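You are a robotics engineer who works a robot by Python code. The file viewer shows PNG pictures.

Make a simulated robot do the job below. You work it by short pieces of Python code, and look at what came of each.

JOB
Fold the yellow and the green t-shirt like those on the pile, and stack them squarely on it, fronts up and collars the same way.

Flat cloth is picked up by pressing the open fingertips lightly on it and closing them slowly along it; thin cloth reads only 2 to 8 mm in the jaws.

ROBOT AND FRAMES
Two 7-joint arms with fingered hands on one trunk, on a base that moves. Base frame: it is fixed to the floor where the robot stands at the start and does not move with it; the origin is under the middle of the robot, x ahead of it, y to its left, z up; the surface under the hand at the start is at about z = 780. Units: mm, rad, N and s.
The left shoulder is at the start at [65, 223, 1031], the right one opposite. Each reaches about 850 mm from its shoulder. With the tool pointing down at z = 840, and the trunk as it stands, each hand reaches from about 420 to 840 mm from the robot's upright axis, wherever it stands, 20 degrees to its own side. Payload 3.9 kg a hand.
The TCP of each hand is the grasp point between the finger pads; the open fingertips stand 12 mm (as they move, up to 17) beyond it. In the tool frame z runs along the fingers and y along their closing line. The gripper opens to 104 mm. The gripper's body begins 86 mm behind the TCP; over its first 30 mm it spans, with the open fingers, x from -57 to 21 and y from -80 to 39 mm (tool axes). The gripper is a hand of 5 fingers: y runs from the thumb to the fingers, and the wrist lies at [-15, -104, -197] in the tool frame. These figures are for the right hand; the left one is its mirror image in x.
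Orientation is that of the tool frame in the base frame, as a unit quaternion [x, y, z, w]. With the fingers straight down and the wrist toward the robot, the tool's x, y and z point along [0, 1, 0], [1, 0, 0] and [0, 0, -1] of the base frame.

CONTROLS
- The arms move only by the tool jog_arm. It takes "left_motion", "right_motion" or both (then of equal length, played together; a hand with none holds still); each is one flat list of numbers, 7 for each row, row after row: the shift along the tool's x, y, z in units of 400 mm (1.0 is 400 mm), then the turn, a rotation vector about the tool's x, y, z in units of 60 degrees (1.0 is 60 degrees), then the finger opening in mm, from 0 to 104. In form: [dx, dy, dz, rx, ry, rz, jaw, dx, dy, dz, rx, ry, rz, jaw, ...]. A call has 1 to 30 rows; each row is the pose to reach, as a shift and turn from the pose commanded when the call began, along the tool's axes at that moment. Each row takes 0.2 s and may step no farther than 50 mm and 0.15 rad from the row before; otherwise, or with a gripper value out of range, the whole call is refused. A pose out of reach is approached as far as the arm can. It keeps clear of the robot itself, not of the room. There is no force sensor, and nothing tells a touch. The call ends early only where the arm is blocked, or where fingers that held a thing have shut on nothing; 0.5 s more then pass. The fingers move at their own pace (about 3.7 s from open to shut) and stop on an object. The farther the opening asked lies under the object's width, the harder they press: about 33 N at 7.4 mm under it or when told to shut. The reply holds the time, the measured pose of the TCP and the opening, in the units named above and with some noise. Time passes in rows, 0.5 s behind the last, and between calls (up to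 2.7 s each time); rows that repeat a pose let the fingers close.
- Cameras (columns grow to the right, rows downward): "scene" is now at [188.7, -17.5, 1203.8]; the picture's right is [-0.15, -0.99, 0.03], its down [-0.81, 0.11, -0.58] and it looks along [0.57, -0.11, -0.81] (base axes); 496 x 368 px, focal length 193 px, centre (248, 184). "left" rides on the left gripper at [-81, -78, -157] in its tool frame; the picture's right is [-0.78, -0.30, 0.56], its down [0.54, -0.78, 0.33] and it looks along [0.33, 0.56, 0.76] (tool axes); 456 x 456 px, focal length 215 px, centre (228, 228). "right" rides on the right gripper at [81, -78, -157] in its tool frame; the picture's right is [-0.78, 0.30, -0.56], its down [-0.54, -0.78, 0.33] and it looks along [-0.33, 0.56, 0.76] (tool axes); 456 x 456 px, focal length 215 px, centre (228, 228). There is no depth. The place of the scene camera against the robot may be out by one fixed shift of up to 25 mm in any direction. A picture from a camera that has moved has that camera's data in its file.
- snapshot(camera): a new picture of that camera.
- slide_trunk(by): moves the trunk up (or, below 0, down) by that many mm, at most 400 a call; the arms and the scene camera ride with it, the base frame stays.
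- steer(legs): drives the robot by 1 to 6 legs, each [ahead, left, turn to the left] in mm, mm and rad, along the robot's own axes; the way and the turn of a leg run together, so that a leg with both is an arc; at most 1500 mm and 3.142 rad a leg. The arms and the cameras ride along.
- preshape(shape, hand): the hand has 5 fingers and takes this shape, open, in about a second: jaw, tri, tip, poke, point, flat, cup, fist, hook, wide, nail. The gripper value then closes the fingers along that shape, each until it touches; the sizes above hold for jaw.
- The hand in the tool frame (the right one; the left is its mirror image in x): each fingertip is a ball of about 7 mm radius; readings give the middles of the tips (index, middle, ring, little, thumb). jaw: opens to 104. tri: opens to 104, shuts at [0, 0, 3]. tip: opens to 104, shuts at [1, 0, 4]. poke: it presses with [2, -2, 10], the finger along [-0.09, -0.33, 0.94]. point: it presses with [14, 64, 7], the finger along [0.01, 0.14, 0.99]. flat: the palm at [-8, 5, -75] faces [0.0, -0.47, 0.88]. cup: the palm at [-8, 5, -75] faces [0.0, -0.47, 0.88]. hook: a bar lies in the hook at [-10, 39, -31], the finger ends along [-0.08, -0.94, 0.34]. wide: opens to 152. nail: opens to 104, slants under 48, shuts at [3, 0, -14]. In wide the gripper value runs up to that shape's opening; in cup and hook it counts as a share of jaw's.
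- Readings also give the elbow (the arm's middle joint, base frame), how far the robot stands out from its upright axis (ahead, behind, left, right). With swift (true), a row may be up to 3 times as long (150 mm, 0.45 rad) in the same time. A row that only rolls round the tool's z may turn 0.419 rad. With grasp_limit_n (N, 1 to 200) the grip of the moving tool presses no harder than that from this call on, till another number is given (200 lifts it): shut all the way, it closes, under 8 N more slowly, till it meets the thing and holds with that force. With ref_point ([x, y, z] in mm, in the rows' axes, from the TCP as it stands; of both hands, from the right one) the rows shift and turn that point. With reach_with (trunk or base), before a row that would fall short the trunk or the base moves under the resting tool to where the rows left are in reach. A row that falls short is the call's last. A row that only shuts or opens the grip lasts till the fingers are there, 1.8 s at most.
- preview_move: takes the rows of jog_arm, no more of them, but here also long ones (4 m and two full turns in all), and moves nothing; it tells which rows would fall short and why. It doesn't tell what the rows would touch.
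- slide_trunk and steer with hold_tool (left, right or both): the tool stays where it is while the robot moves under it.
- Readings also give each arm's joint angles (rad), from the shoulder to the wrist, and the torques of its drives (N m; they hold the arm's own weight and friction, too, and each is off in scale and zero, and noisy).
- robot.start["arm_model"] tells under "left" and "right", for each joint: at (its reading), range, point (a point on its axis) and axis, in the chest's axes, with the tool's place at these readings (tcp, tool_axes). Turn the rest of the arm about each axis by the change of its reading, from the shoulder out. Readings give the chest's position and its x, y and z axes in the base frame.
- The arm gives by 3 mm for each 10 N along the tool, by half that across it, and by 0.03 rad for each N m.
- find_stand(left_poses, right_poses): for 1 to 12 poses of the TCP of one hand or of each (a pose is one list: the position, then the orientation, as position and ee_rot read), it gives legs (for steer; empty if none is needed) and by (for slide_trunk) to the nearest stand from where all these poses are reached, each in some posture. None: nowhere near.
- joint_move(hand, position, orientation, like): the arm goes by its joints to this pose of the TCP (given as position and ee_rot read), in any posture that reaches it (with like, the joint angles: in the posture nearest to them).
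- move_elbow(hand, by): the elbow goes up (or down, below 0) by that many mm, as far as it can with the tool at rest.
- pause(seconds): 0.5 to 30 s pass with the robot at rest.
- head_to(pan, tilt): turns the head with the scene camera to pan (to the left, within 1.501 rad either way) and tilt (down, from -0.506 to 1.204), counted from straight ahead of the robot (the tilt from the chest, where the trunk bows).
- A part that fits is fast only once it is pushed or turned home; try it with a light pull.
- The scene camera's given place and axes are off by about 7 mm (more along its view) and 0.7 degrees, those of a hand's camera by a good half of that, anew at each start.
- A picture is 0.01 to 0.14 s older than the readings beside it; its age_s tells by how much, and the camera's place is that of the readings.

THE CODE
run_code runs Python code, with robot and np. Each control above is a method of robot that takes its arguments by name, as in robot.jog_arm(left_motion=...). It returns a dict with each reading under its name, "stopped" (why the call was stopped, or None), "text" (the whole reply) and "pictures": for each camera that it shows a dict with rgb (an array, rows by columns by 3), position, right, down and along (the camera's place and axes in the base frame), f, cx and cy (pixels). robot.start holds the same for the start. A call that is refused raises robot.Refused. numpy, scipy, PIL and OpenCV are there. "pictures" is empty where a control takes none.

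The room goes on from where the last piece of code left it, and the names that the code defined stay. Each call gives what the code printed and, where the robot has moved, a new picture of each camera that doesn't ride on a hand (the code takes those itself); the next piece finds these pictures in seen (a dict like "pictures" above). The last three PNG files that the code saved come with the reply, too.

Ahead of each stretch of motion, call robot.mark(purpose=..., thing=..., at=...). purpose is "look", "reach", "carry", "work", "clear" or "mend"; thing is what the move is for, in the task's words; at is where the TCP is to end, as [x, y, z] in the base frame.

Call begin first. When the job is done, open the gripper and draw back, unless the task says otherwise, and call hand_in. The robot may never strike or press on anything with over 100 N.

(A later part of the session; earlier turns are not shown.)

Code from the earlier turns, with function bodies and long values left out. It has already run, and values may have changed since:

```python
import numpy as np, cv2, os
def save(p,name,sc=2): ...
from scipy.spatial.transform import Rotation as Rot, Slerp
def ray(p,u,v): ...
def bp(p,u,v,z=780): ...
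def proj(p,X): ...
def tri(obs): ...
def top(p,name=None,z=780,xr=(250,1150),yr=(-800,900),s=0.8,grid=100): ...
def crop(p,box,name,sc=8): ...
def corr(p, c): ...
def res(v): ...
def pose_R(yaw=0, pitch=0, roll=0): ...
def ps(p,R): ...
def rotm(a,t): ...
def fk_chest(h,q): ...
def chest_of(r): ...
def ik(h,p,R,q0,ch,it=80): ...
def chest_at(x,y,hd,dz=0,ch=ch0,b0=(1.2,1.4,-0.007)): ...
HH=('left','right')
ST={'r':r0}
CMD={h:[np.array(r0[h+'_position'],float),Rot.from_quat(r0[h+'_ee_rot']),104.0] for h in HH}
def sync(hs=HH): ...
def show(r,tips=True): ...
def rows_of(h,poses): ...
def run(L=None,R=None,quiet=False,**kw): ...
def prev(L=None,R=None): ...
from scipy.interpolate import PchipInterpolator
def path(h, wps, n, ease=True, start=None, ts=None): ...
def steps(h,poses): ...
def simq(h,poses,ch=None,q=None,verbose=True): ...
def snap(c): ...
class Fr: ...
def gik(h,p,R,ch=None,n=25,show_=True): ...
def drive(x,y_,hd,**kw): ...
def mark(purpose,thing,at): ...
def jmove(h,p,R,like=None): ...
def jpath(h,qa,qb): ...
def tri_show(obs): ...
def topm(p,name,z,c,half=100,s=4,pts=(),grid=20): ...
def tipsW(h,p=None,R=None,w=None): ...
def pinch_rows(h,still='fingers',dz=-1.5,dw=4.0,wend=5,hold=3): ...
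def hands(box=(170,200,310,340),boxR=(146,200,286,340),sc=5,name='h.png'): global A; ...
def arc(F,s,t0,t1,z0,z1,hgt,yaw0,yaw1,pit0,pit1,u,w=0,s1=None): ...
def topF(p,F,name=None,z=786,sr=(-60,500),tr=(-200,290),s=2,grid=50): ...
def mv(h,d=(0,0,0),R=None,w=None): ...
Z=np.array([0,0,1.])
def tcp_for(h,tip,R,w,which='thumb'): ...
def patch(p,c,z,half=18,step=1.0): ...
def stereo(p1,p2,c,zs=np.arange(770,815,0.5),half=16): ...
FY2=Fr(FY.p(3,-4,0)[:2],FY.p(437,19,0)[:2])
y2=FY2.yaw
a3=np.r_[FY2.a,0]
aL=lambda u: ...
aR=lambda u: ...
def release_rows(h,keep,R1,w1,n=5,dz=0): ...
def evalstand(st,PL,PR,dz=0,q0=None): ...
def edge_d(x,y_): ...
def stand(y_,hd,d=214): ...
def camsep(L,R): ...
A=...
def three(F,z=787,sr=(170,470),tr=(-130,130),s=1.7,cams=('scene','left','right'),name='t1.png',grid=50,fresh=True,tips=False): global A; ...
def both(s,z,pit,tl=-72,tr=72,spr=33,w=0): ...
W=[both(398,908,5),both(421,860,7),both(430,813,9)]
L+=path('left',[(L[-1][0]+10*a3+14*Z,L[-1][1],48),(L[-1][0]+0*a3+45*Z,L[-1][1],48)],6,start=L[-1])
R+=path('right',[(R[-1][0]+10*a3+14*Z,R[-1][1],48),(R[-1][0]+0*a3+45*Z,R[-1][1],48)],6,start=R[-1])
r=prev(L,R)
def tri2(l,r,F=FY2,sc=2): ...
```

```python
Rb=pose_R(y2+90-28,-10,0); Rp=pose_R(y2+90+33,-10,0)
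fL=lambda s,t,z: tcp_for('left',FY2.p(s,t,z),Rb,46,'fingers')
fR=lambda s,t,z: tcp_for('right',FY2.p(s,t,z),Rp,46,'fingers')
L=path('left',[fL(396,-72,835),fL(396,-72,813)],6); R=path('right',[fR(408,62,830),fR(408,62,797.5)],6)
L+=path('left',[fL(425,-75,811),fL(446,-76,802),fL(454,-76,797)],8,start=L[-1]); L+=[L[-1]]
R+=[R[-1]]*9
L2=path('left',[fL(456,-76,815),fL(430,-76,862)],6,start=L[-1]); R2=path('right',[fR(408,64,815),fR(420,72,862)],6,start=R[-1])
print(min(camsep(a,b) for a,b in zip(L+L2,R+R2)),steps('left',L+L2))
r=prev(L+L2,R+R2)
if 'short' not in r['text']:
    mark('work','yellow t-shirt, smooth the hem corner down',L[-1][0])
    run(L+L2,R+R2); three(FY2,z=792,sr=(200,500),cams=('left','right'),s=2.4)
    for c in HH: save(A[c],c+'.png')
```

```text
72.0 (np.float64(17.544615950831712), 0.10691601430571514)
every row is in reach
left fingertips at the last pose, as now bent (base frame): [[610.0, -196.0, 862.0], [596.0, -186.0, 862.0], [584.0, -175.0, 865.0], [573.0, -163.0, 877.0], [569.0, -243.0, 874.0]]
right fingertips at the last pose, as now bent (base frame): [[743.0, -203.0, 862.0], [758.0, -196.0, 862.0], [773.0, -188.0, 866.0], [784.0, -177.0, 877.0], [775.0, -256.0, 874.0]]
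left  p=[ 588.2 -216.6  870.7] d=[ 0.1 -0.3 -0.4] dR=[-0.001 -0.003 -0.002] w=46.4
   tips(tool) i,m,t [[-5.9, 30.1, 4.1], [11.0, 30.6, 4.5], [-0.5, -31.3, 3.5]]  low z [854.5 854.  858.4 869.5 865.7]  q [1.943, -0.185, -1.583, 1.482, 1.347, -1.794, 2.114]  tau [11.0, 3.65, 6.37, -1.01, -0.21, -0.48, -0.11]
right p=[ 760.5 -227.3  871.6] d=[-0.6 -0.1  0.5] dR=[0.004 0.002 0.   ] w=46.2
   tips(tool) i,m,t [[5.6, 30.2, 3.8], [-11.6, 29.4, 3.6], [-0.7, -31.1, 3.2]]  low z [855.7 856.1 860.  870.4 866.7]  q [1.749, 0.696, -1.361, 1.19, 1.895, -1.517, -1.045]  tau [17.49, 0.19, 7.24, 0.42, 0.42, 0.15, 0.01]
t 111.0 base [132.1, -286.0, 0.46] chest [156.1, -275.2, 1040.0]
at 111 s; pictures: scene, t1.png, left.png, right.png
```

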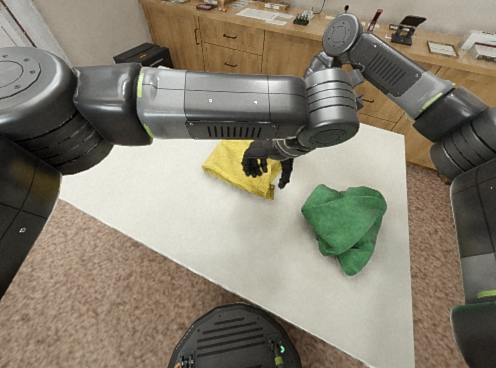

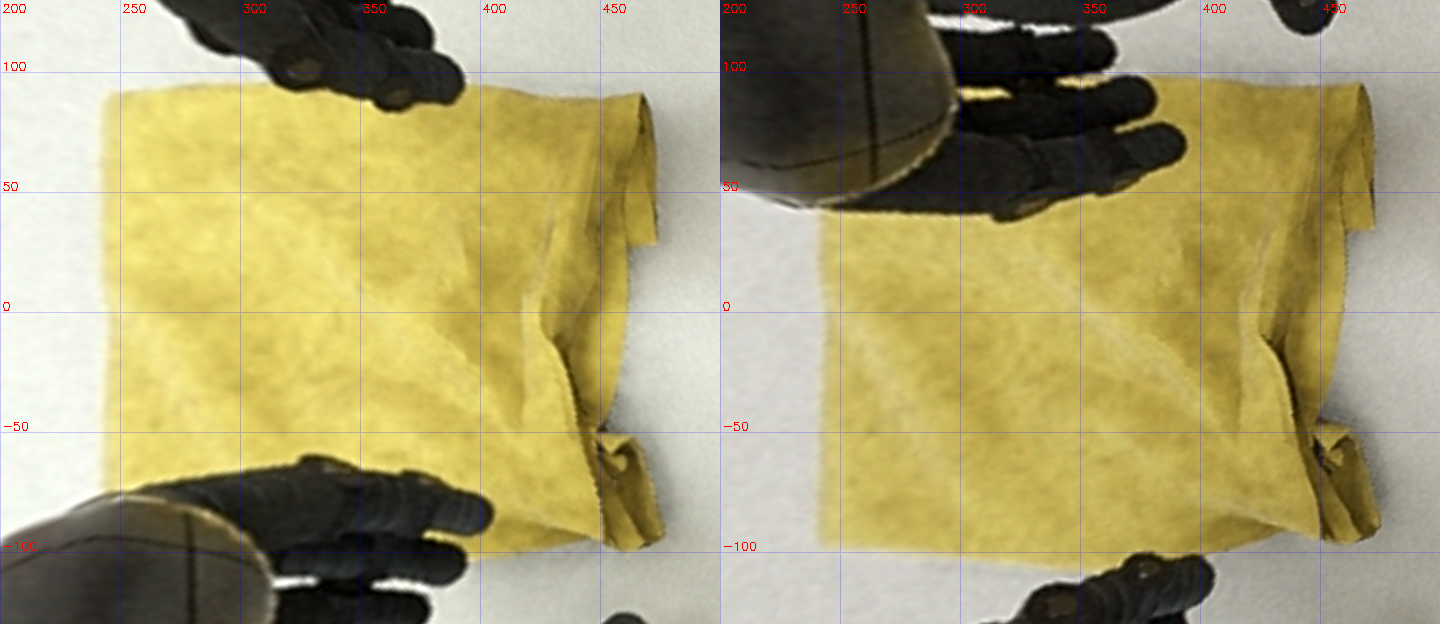

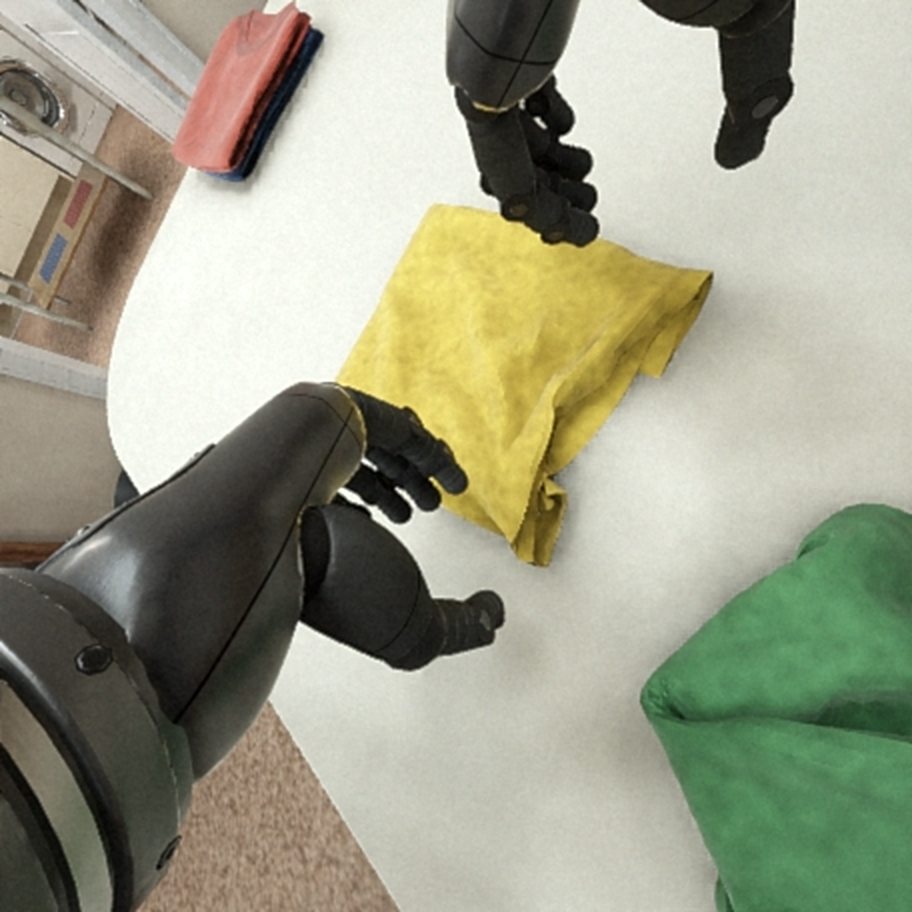

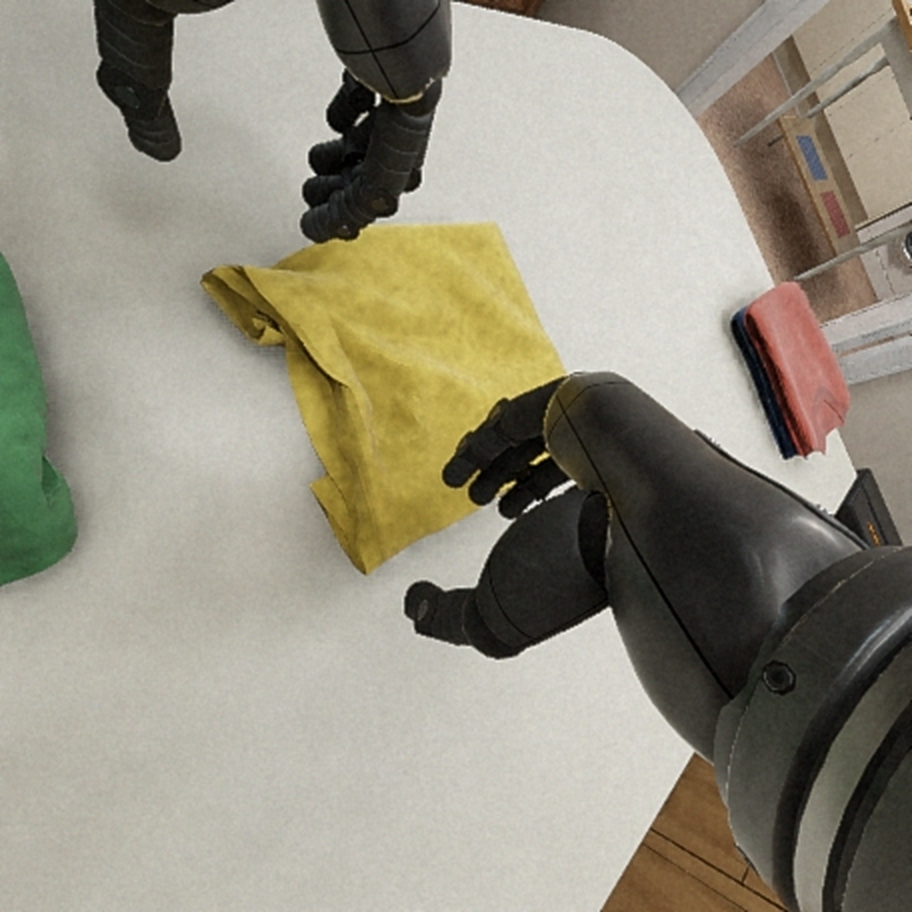

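```python
spr=28
RLf=pose_R(y2+90-spr,-8,-6); RRf=pose_R(y2+90+spr,-8,6)
hL=(FY2.p(258,-62,845),RLf,42); hR=(FY2.p(258,62,845),RRf,42); print(camsep(hL,hR))
st=stand(-120,0.40); evalstand(st,[hL[:2]],[hR[:2]])
mark('reach','yellow t-shirt, corners of the cross fold',FY2.p(258,-62,800))
drive(*st)
print(FY2.st(CMD['left'][0]),FY2.st(CMD['right'][0]))
L=path('left',[hL],6); R=path('right',[hR],6); print(steps('left',L),steps('right',R))
r=prev(L,R)
if 'short' not in r['text']:
    run(L,R); three(FY2,z=792,sr=(200,500),cams=('left','right'),s=2.4,tips=True,grid=20)
    for c in HH: save(A[c],c+'.png')
```

```text
62.0
(150.06545820745214, -120, 0.4) ['l 0/0.35', 'r 0/0.47']
left  p=[610.5 -75.4 870.8] d=[0. 0. 0.] dR=[0. 0. 0.] w=46.4
right p=[781.8 -96.9 870.9] d=[0. 0. 0.] dR=[0. 0. 0.] w=46.2
t 112.9 base [145.6, -122.0, 0.405] chest [175.6, -109.1, 1039.9]
[314. -83.] [313.7  89.7]
(np.float64(13.273224693156997), 0.02666475848871635) (np.float64(13.730785702564756), 0.023640633169407708)
every row is in reach
left fingertips at the last pose, as now bent (base frame): [[660.0, -3.0, 838.0], [646.0, 7.0, 836.0], [633.0, 17.0, 838.0], [621.0, 30.0, 848.0], [620.0, -49.0, 846.0]]
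right fingertips at the last pose, as now bent (base frame): [[745.0, -14.0, 838.0], [761.0, -8.0, 836.0], [776.0, -2.0, 838.0], [791.0, 8.0, 848.0], [772.0, -68.0, 847.0]]
left  p=[638.1 -23.2 844.8] d=[-0.3 -0.7 -0.2] dR=[ 0.    -0.001  0.001] w=42.9
   tips(tool) i,m,t [[-5.4, 28.6, 3.8], [11.0, 29.2, 3.5], [0.3, -28.5, 2.4]]  low z [830.7 829.2 830.4 840.8 839.4]  q [1.887, -0.042, -1.637, 1.564, 1.22, -1.703, 2.173]  tau [11.86, 1.22, 6.56, -0.65, -0.28, -0.27, -0.05]
right p=[760.6 -38.5 845.6] d=[-0.8 -0.4  0.6] dR=[ 0.004  0.001 -0.002] w=42.2
   tips(tool) i,m,t [[5.9, 27.7, 3.9], [-12.1, 28.6, 4.4], [0.0, -28.7, 3.1]]  low z [831.6 829.1 831.7 841.9 839.4]  q [1.695, 0.55, -1.354, 1.091, 1.908, -1.494, -0.946]  tau [17.9, 0.14, 7.12, 0.47, 0.5, 0.21, -0.01]
t 114.6 base [145.6, -122.0, 0.405] chest [175.3, -109.3, 1040.0]
at 115 s; pictures: scene, t1.png, left.png, right.png
```

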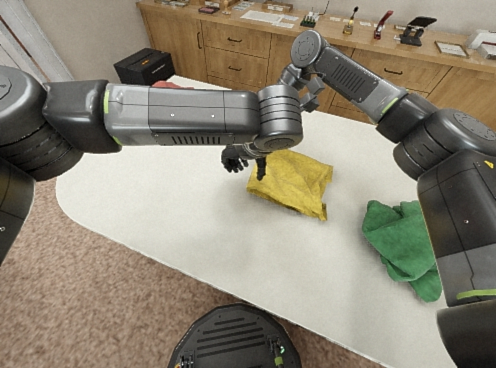

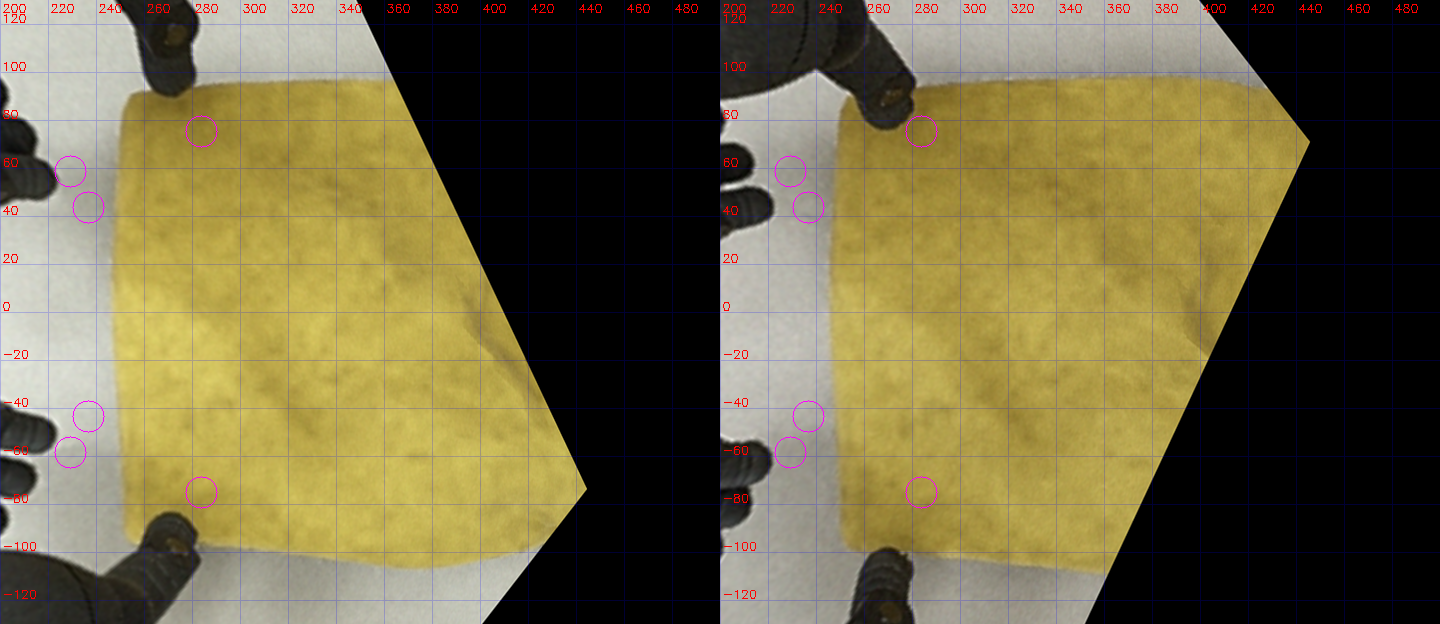

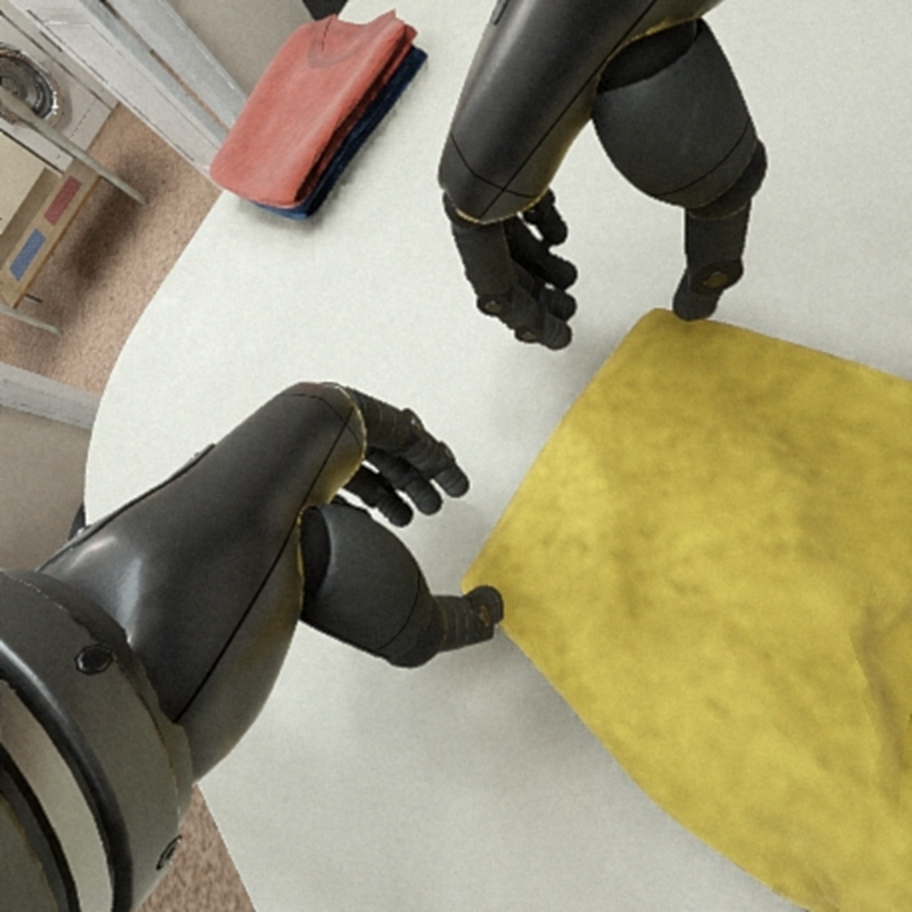

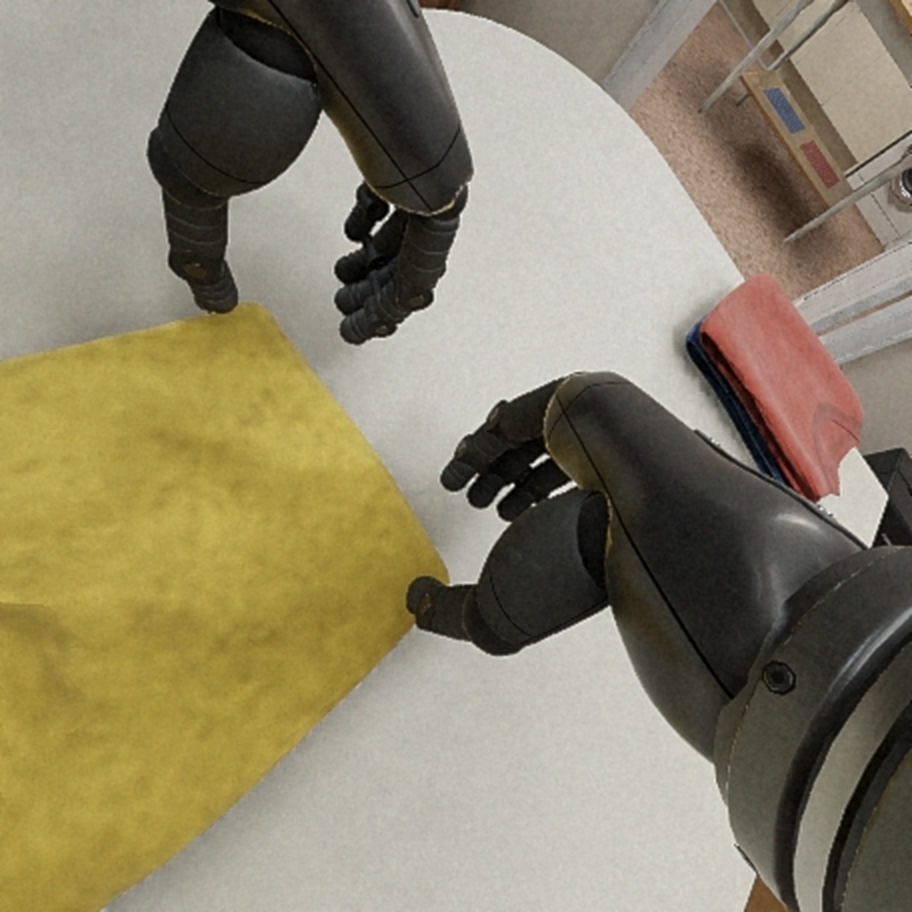

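```python
gL=(FY2.p(263,-64,797.5),RLf,42); gR=(FY2.p(263,62,797.5),RRf,42)
run(path('left',[gL],6),path('right',[gR],6))
run(pinch_rows('left','thumb',dz=-0.5,wend=10,dw=4.7),pinch_rows('right','thumb',dz=-0.5,wend=10,dw=4.7),grasp_limit_n=14); hands()
```

```text
left  p=[635.8 -27.7 798.4] d=[ 0.  -0.5  0.9] dR=[-0.001  0.002  0.001] w=42.7
   tips(tool) i,m,t [[-5.4, 28.6, 3.8], [10.3, 27.6, 4.2], [0.3, -28.5, 2.4]]  low z [784.2 782.3 784.  794.4 793. ]  q [1.78, -0.054, -1.663, 1.564, 1.117, -1.691, 2.203]  tau [11.64, 0.97, 6.47, 0.13, -0.2, -0.23, 0.05]
right p=[760.  -43.7 798. ] d=[-0.7 -0.6  0.5] dR=[ 0.004  0.001 -0.002] w=42.2
   tips(tool) i,m,t [[5.9, 27.7, 3.9], [-12.1, 28.6, 4.4], [0.0, -28.7, 3.1]]  low z [784.  781.5 784.1 794.3 791.8]  q [1.63, 0.569, -1.391, 1.108, 1.899, -1.415, -0.988]  tau [17.64, 0.79, 7.02, 1.25, 0.43, 0.21, -0.03]
t 116.1 base [145.6, -122.0, 0.405] chest [175.7, -109.1, 1039.1]
left  p=[627.3 -40.8 798. ] d=[ 0.8 -0.6  1. ] dR=[ 0.    -0.001  0.001] w=12.4
   tips(tool) i,m,t [[-6.8, 12.9, 3.8], [10.0, 12.6, 3.5], [-2.1, -7.5, 1.5]]  low z [786.2 784.8 786.  796.9 790.8]  q [1.775, -0.08, -1.66, 1.578, 1.117, -1.712, 2.238]  tau [10.74, -0.13, 5.78, 0.87, 0.38, -0.27, -0.14]
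right p=[765.6 -58.  797.9] d=[-0.8  0.   0.9] dR=[ 0.005  0.003 -0.002] w=11.1
   tips(tool) i,m,t [[6.0, 14.5, 4.6], [-10.9, 11.7, 3.4], [3.2, -6.1, 0.7]]  low z [785.1 784.9 785.4 796.8 791.4]  q [1.623, 0.593, -1.381, 1.101, 1.902, -1.431, -1.016]  tau [17.72, 1.6, 6.12, 0.0, -0.27, 0.29, -0.15]
t 119.1 base [145.6, -122.0, 0.405] chest [175.3, -109.0, 1039.1]
at 119 s; pictures: scene, h.png
```

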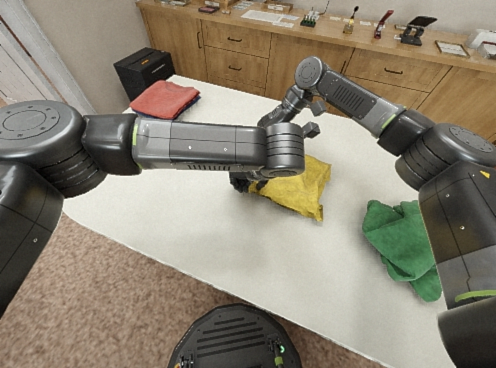

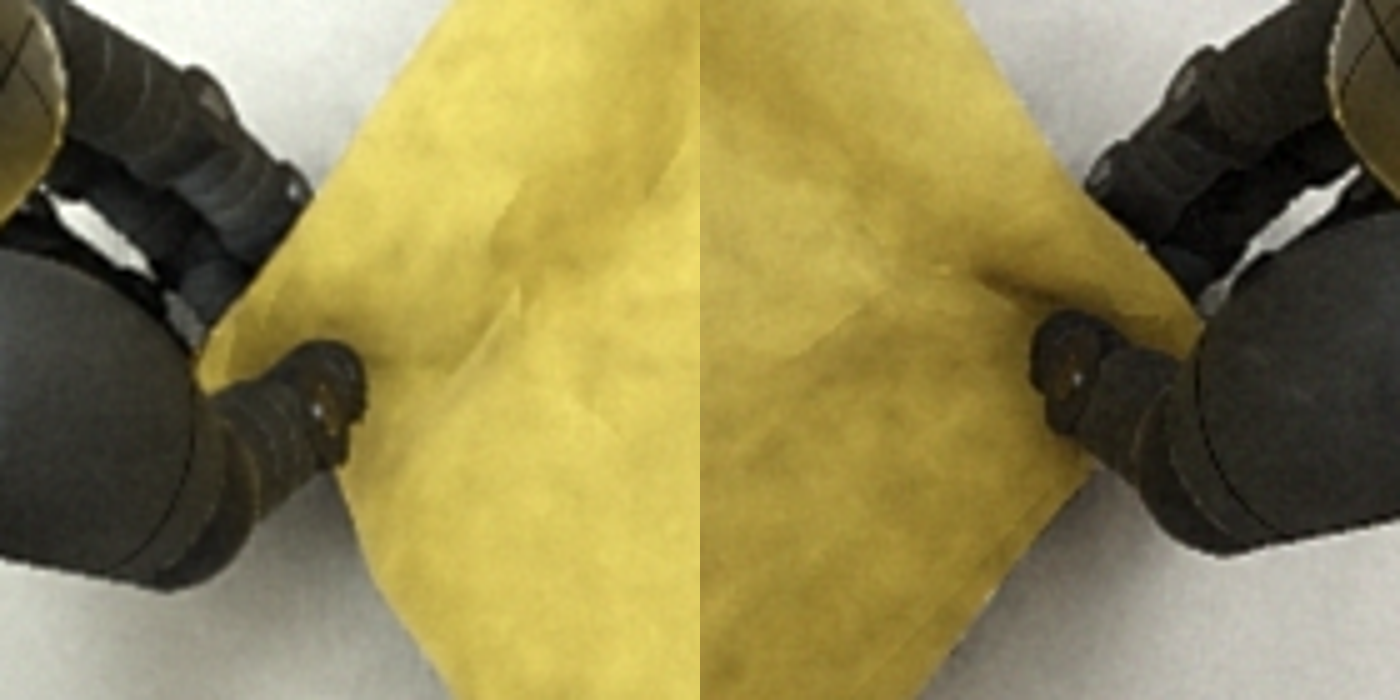

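```python
sl,tl=FY2.st(CMD['left'][0]); sr,tr=FY2.st(CMD['right'][0]); print(sl,tl,sr,tr)
def bb(s,z,pit,rl): return (FY2.p(s,tl,z),pose_R(y2+90-spr,pit,-rl),0),(FY2.p(s,tr,z),pose_R(y2+90+spr,pit,rl),0)
W=[bb(288,870,-4,6),bb(312,960,0,5),bb(325,1045,4,4)]
L=path('left',[w[0] for w in W],14); R=path('right',[w[1] for w in W],14)
r=prev(L,R)
if 'short' not in r['text']:
    mark('carry','yellow t-shirt, to the pile',[825,445,840])
    run(L,R); A={c:snap(c) for c in ('left','right','scene')}
    for c in HH: save(A[c],c+'.png')
    crop(A['scene'],(180,40,380,220),'c1.png',6)
```

```text
277.1 -71.5 277.1 69.5
every row is in reach
left fingertips at the last pose, as now bent (base frame): [[633.0, -82.0, 1042.0], [619.0, -71.0, 1042.0], [603.0, -66.0, 1043.0], [589.0, -56.0, 1055.0], [618.0, -95.0, 1044.0]]
right fingertips at the last pose, as now bent (base frame): [[749.0, -95.0, 1043.0], [766.0, -91.0, 1042.0], [782.0, -89.0, 1043.0], [798.0, -82.0, 1055.0], [759.0, -112.0, 1045.0]]
left  p=[ 620.1  -89.  1044.7] d=[-0.4 -1.3 -0.3] dR=[0.    0.006 0.003] w=11.3
   tips(tool) i,m,t [[-6.8, 12.9, 3.8], [10.0, 12.6, 3.5], [-2.1, -7.5, 1.5]]  low z [1035.2 1034.4 1035.  1047.  1035.8]  q [2.288, -0.302, -1.433, 1.264, 1.388, -2.002, 2.014]  tau [10.37, 5.62, 5.18, -1.8, -0.1, -0.6, -0.15]
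right p=[ 759.7 -106.9 1044.9] d=[-0.7 -1.4 -0.1] dR=[-0.002  0.002  0.002] w=10.9
   tips(tool) i,m,t [[6.0, 14.5, 4.6], [-10.9, 11.7, 3.4], [2.7, -4.9, 0.3]]  low z [1034.7 1034.5 1035.1 1047.3 1037.5]  q [1.951, 0.656, -1.176, 0.981, 2.108, -1.787, -0.934]  tau [17.61, -0.93, 5.91, -0.08, 0.13, 0.53, -0.16]
t 125.1 base [145.6, -122.0, 0.405] chest [174.9, -110.3, 1040.6]
at 125 s; pictures: scene, left.png, right.png, c1.png
```

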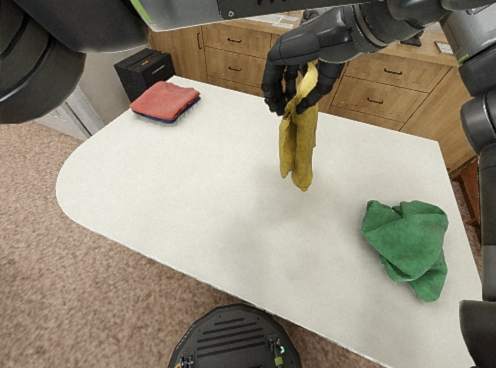

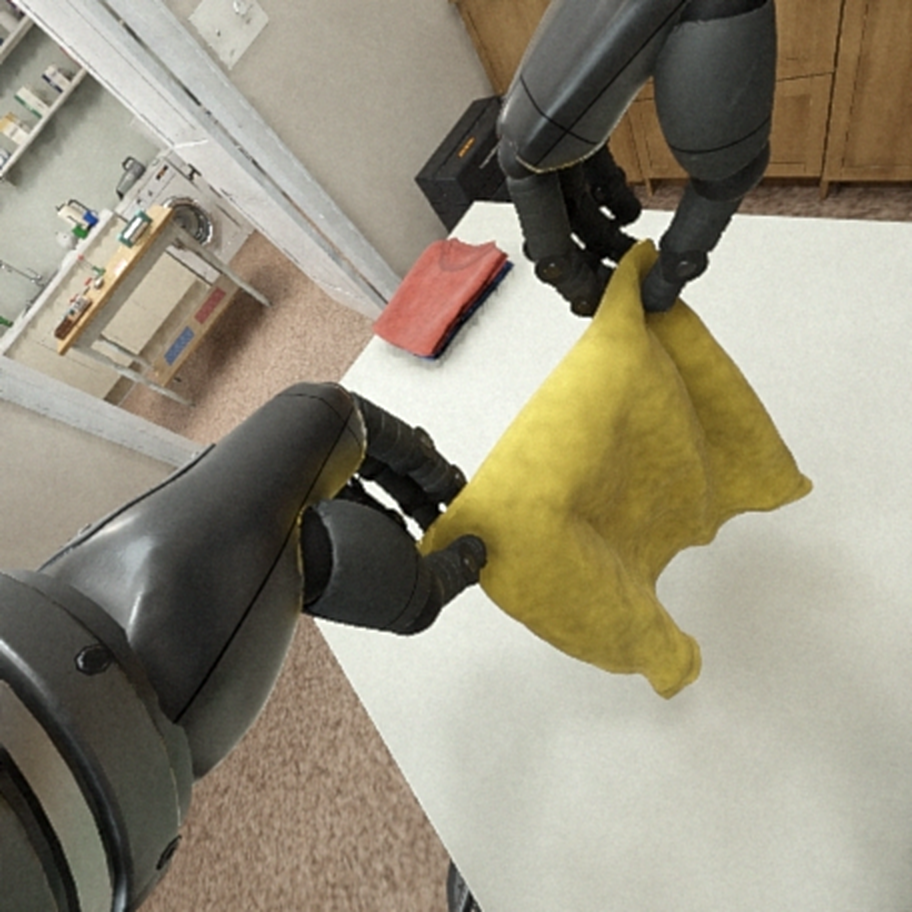

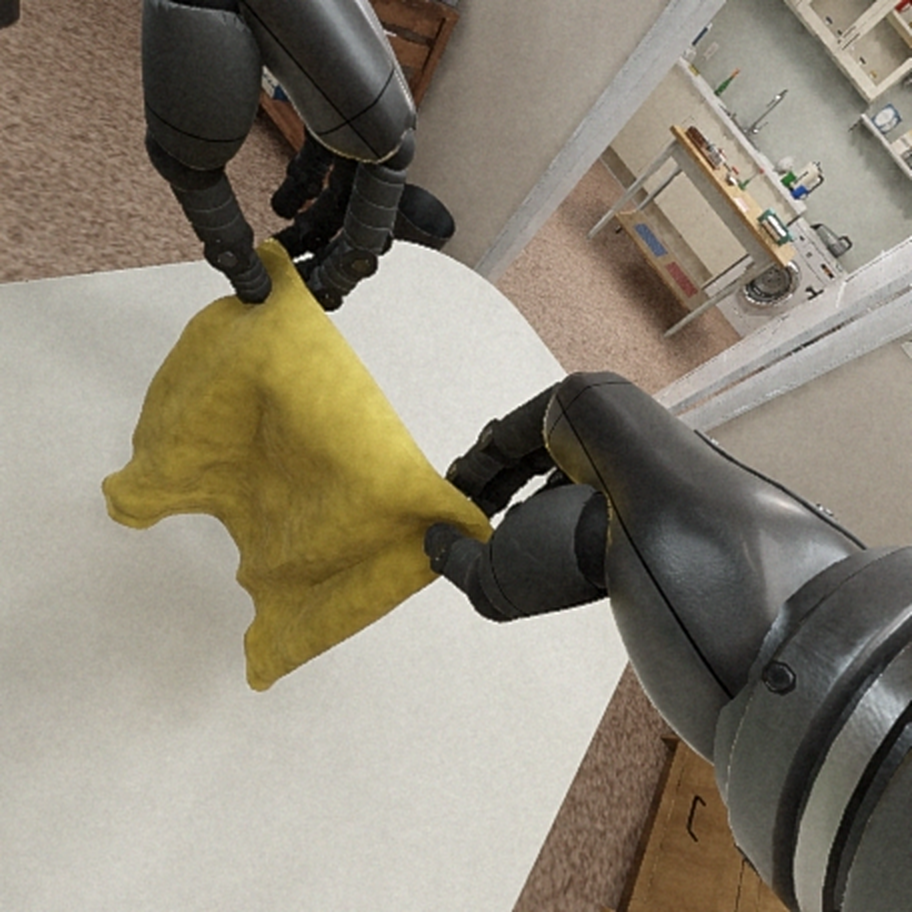

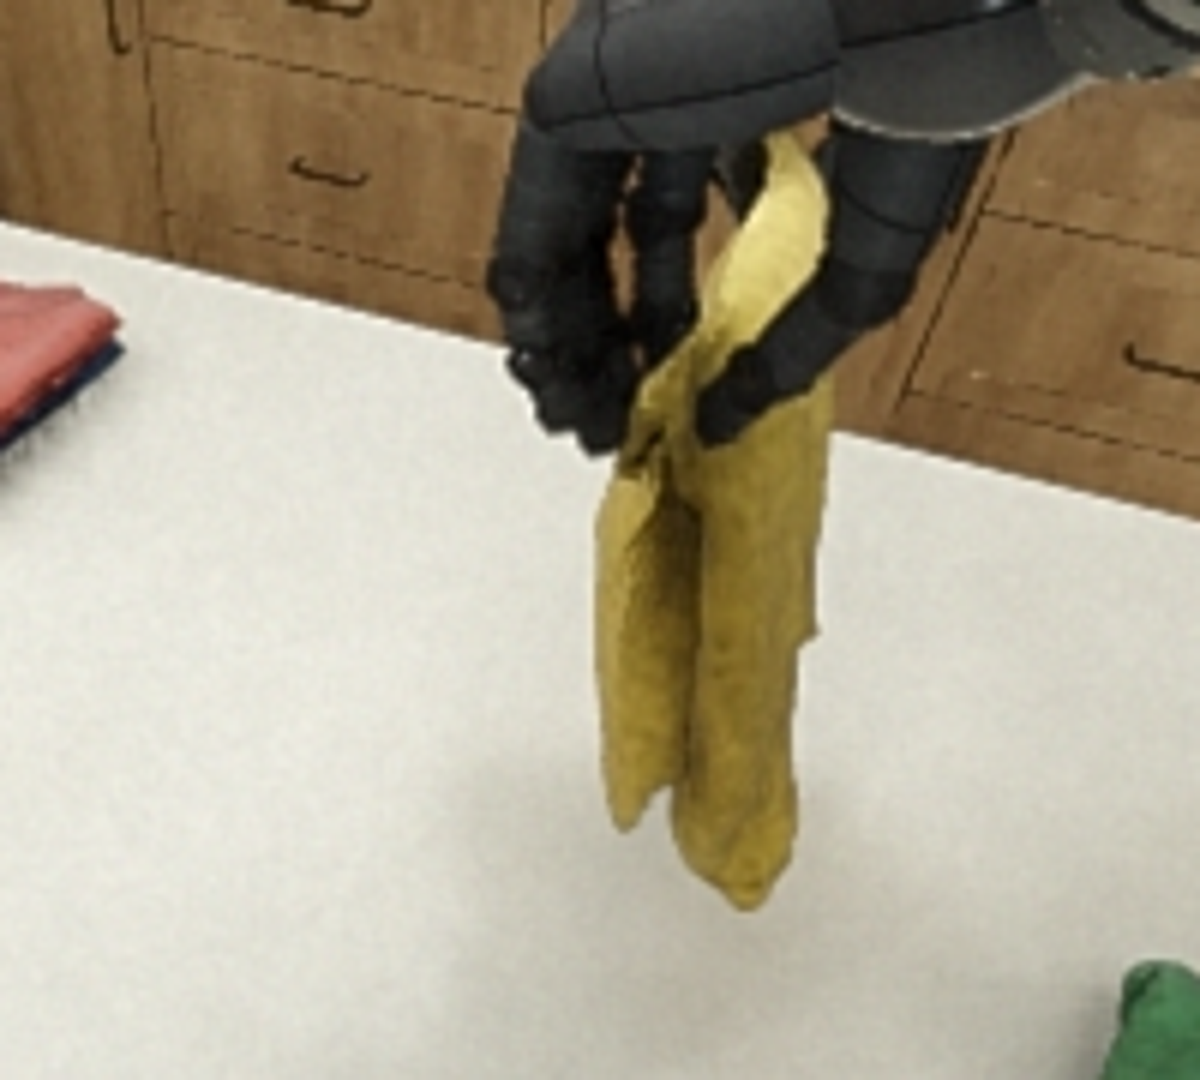

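```python
def pair(C,psi,pit,half,spr,rl=4,p0=4,w=0):
    Rp=Rot.from_euler('z',psi,degrees=True)*Rot.from_euler('y',-pit,degrees=True)
    C=np.array(C,float)
    return (C+Rp.apply([0,half,0]),Rp*pose_R(-spr,p0,-rl),w),(C+Rp.apply([0,-half,0]),Rp*pose_R(spr,p0,rl),w)
def pairpath(keys,n,ease=True,**kw):
    K=np.array(keys,float)  # x,y,z,psi,pit
    d=np.maximum(np.linalg.norm(np.diff(K[:,:3],axis=0),axis=1),5*np.abs(np.diff(K[:,3:5],axis=0)).max(1))+1e-3
    t=np.r_[0,np.cumsum(d)]/d.sum(); u=np.arange(1,n+1)/n
    if ease: u=0.4*u+0.6*(3*u**2-2*u**3)
    V=PchipInterpolator(t,K)(u); PP=[pair(v[:3],v[3],v[4],**kw) for v in V]
    return [p[0] for p in PP],[p[1] for p in PP]
C0=(CMD['left'][0]+CMD['right'][0])/2; psi0=y2+90
bx,by,bh=ST['r']['robot x, y, heading']
C1=np.r_[bx+660*np.cos(bh),by+660*np.sin(bh),1050]
KW=dict(half=70.5,spr=28)
L,R=pairpath([np.r_[C0,psi0,0],np.r_[C1,np.degrees(bh),8]],14,**KW)
print(steps('left',L),steps('right',R))
st=stand(440,-0.115,226); print(st)
for k in ([1000,358,1035,-6.5,15],[830,378,842,-6.5,24]):
    a_,b_=pair(k[:3],k[3],k[4],**KW); evalstand(st,[a_[:2]],[b_[:2]])
r=prev(L,R)
if 'short' not in r['text']:
    run(L,R,quiet=True)
    drive(*st)
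    A={c:snap(c) for c in ('left','right','scene')}
    for c in HH: save(A[c],c+'.png')
    save(A['scene'],'scene.png',3)
```

```text
(np.float64(28.898941105636297), 0.09689877119203412) (np.float64(16.55122655846436), 0.09689877119203419)
(205.65458207452164, 440, -0.115)
(205.65458207452164, 440, -0.115) ['l 0/0.39', 'r 0/0.39']
(205.65458207452164, 440, -0.115) ['l 0/0.67', 'r 0/0.68']
every row is in reach
left fingertips at the last pose, as now bent (base frame): [[736.0, 194.0, 1049.0], [738.0, 212.0, 1050.0], [733.0, 228.0, 1050.0], [733.0, 245.0, 1063.0], [717.0, 201.0, 1048.0]]
right fingertips at the last pose, as now bent (base frame): [[784.0, 88.0, 1049.0], [796.0, 76.0, 1050.0], [805.0, 61.0, 1051.0], [818.0, 52.0, 1064.0], [774.0, 71.0, 1049.0]]
left  p=[ 867.9  427.  1050.4] d=[0. 0. 0.] dR=[0. 0. 0.] w=10.9
right p=[ 852.3  287.5 1050.5] d=[0. 0. 0.] dR=[0. 0. 0.] w=10.7
t 133.3 base [207.1, 431.6, -0.115] chest [237.6, 429.7, 1040.5]
at 134 s; pictures: scene, left.png, right.png, scene.png
```

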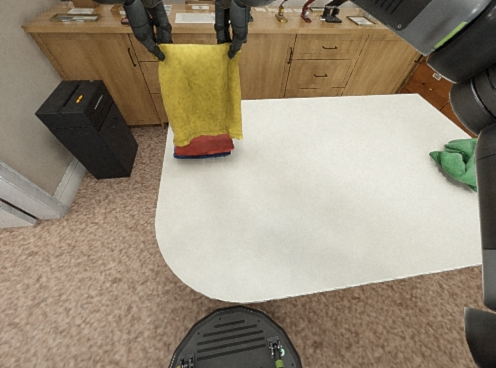

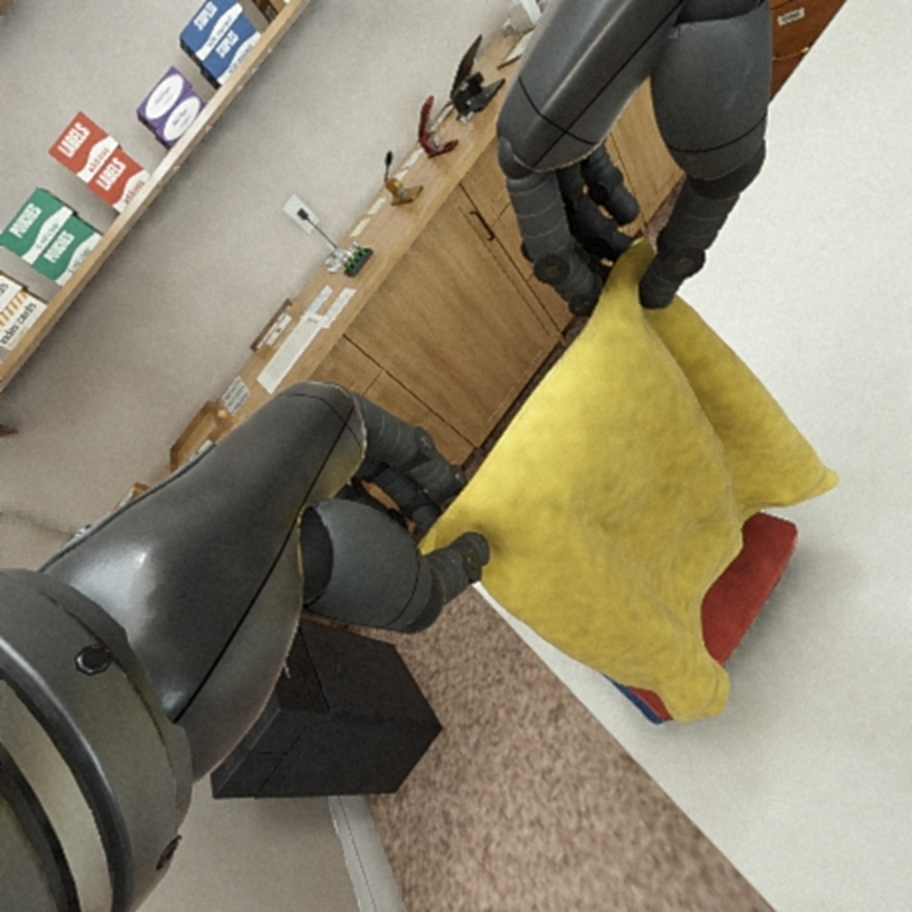

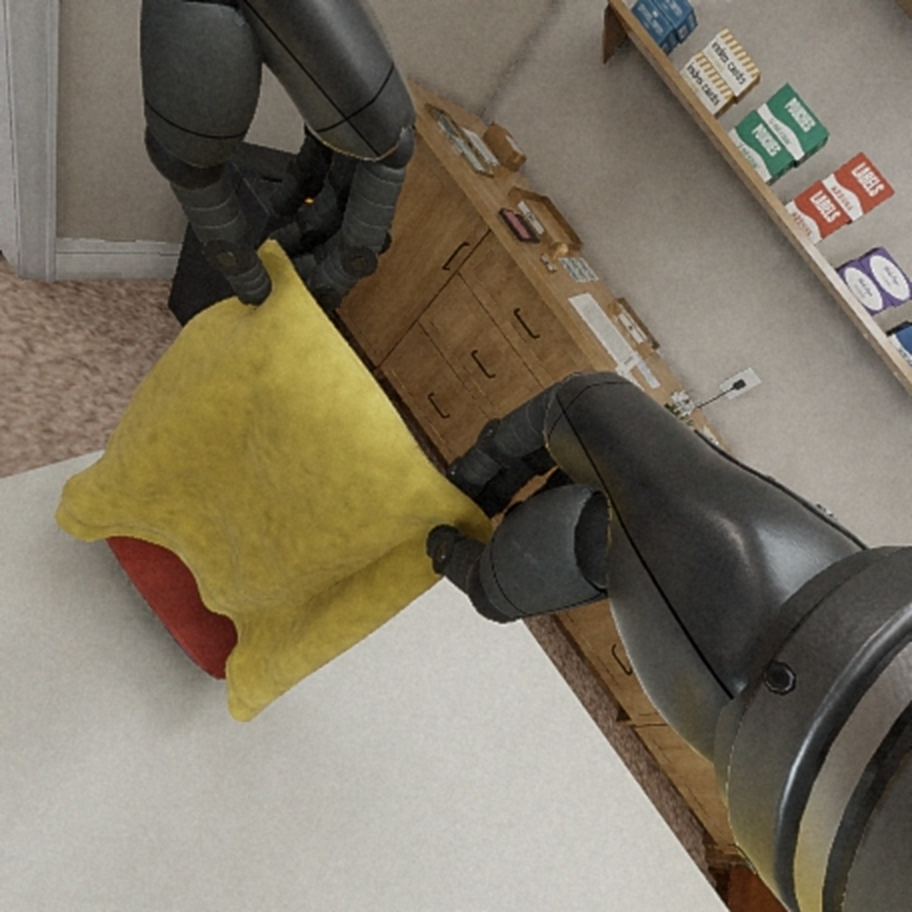

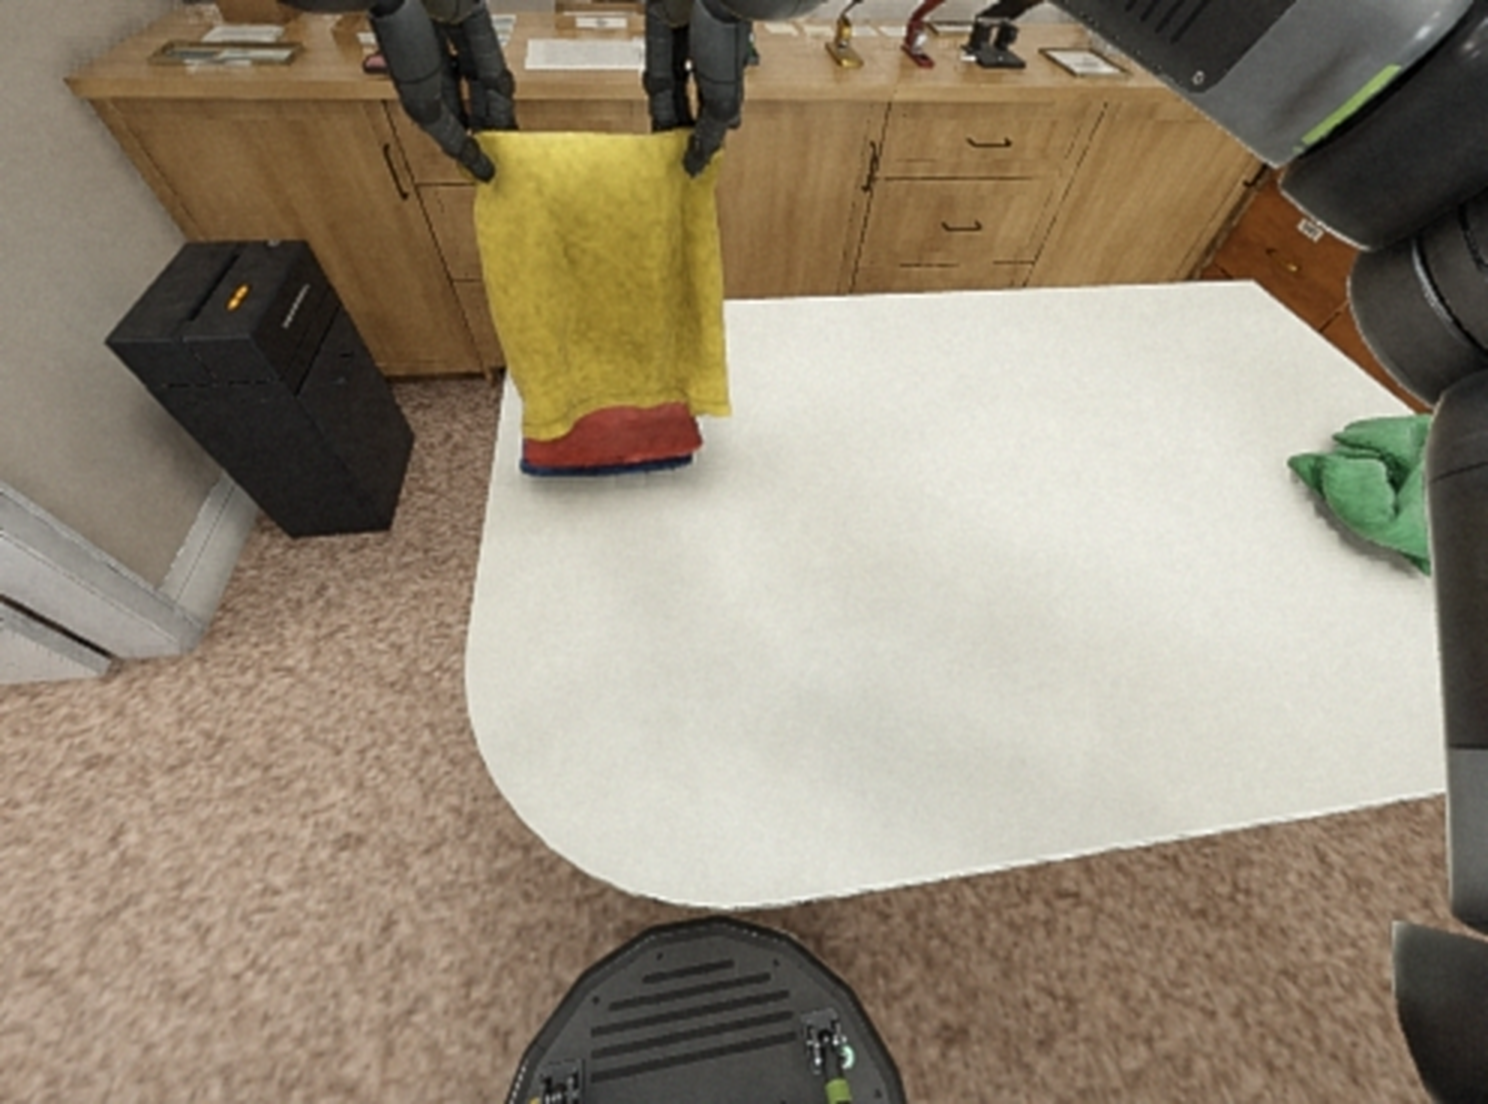

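```python
def tri3(l=None,r=None,s=None):
    obs=[(A[c],p[0]/k,p[1]/k) for c,p,k in (('left',l,2),('right',r,2),('scene',s,3)) if p is not None]
    X,e=tri(obs); print(np.round(X,1),e); return X
tri3((690,720),(62,522),(535,440)); tri3((836,483),(243,720),(730,415)); tri3((712,590),(160,546),(600,408))
tri3((797,528),None,(702,443))
print([np.round(bp(A['scene'],u/3,v_/3,806)) for u,v_ in [(522,457),(702,443),(560,465),(660,459)]],[np.round(bp(A['scene'],u/3,v_/3,790)) for u,v_ in [(520,470),(692,461)]])
print(np.round(bp(A['left'],797/2,528/2,806)),np.round(bp(A['left'],668/2,720/2,806)))
print('table left edge',[np.round(bp(A['scene'],u/3,v_/3,780)) for u,v_ in [(503,385),(466,640),(720,907),(1440,792),(1253,281)]])
crop(A['scene'],(150,100,260,170),'c1.png',10)
```

```text
[800.  443.2 856. ] [array([ 5.6, -2.1]), array([ 1.5, -7.6]), array([0.6, 1. ])]
[792.2 271.8 860.3] [array([-0.1, -2.1]), array([-0.8, -0.4]), array([-0.4,  0.5])]
[817.5 381.7 875. ] [array([-0.7,  6.8]), array([2.6, 3.8]), array([ 0.6, -1.7])]
[807.5 295.2 816.9] [array([ 0.2, -0.9]), array([-0.4,  0.2])]
[array([839., 466., 806.]), array([819., 291., 806.]), array([820., 432., 806.]), array([807., 337., 806.])] [array([839., 472., 790.]), array([812., 304., 790.])]
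[809. 293. 806.] [826. 462. 806.]
table left edge [array([989., 486., 780.]), array([664., 527., 780.]), array([427., 371., 780.]), array([ 355., -173.,  780.]), array([1003., -611.,  780.])]
at 134 s; pictures: c1.png
```

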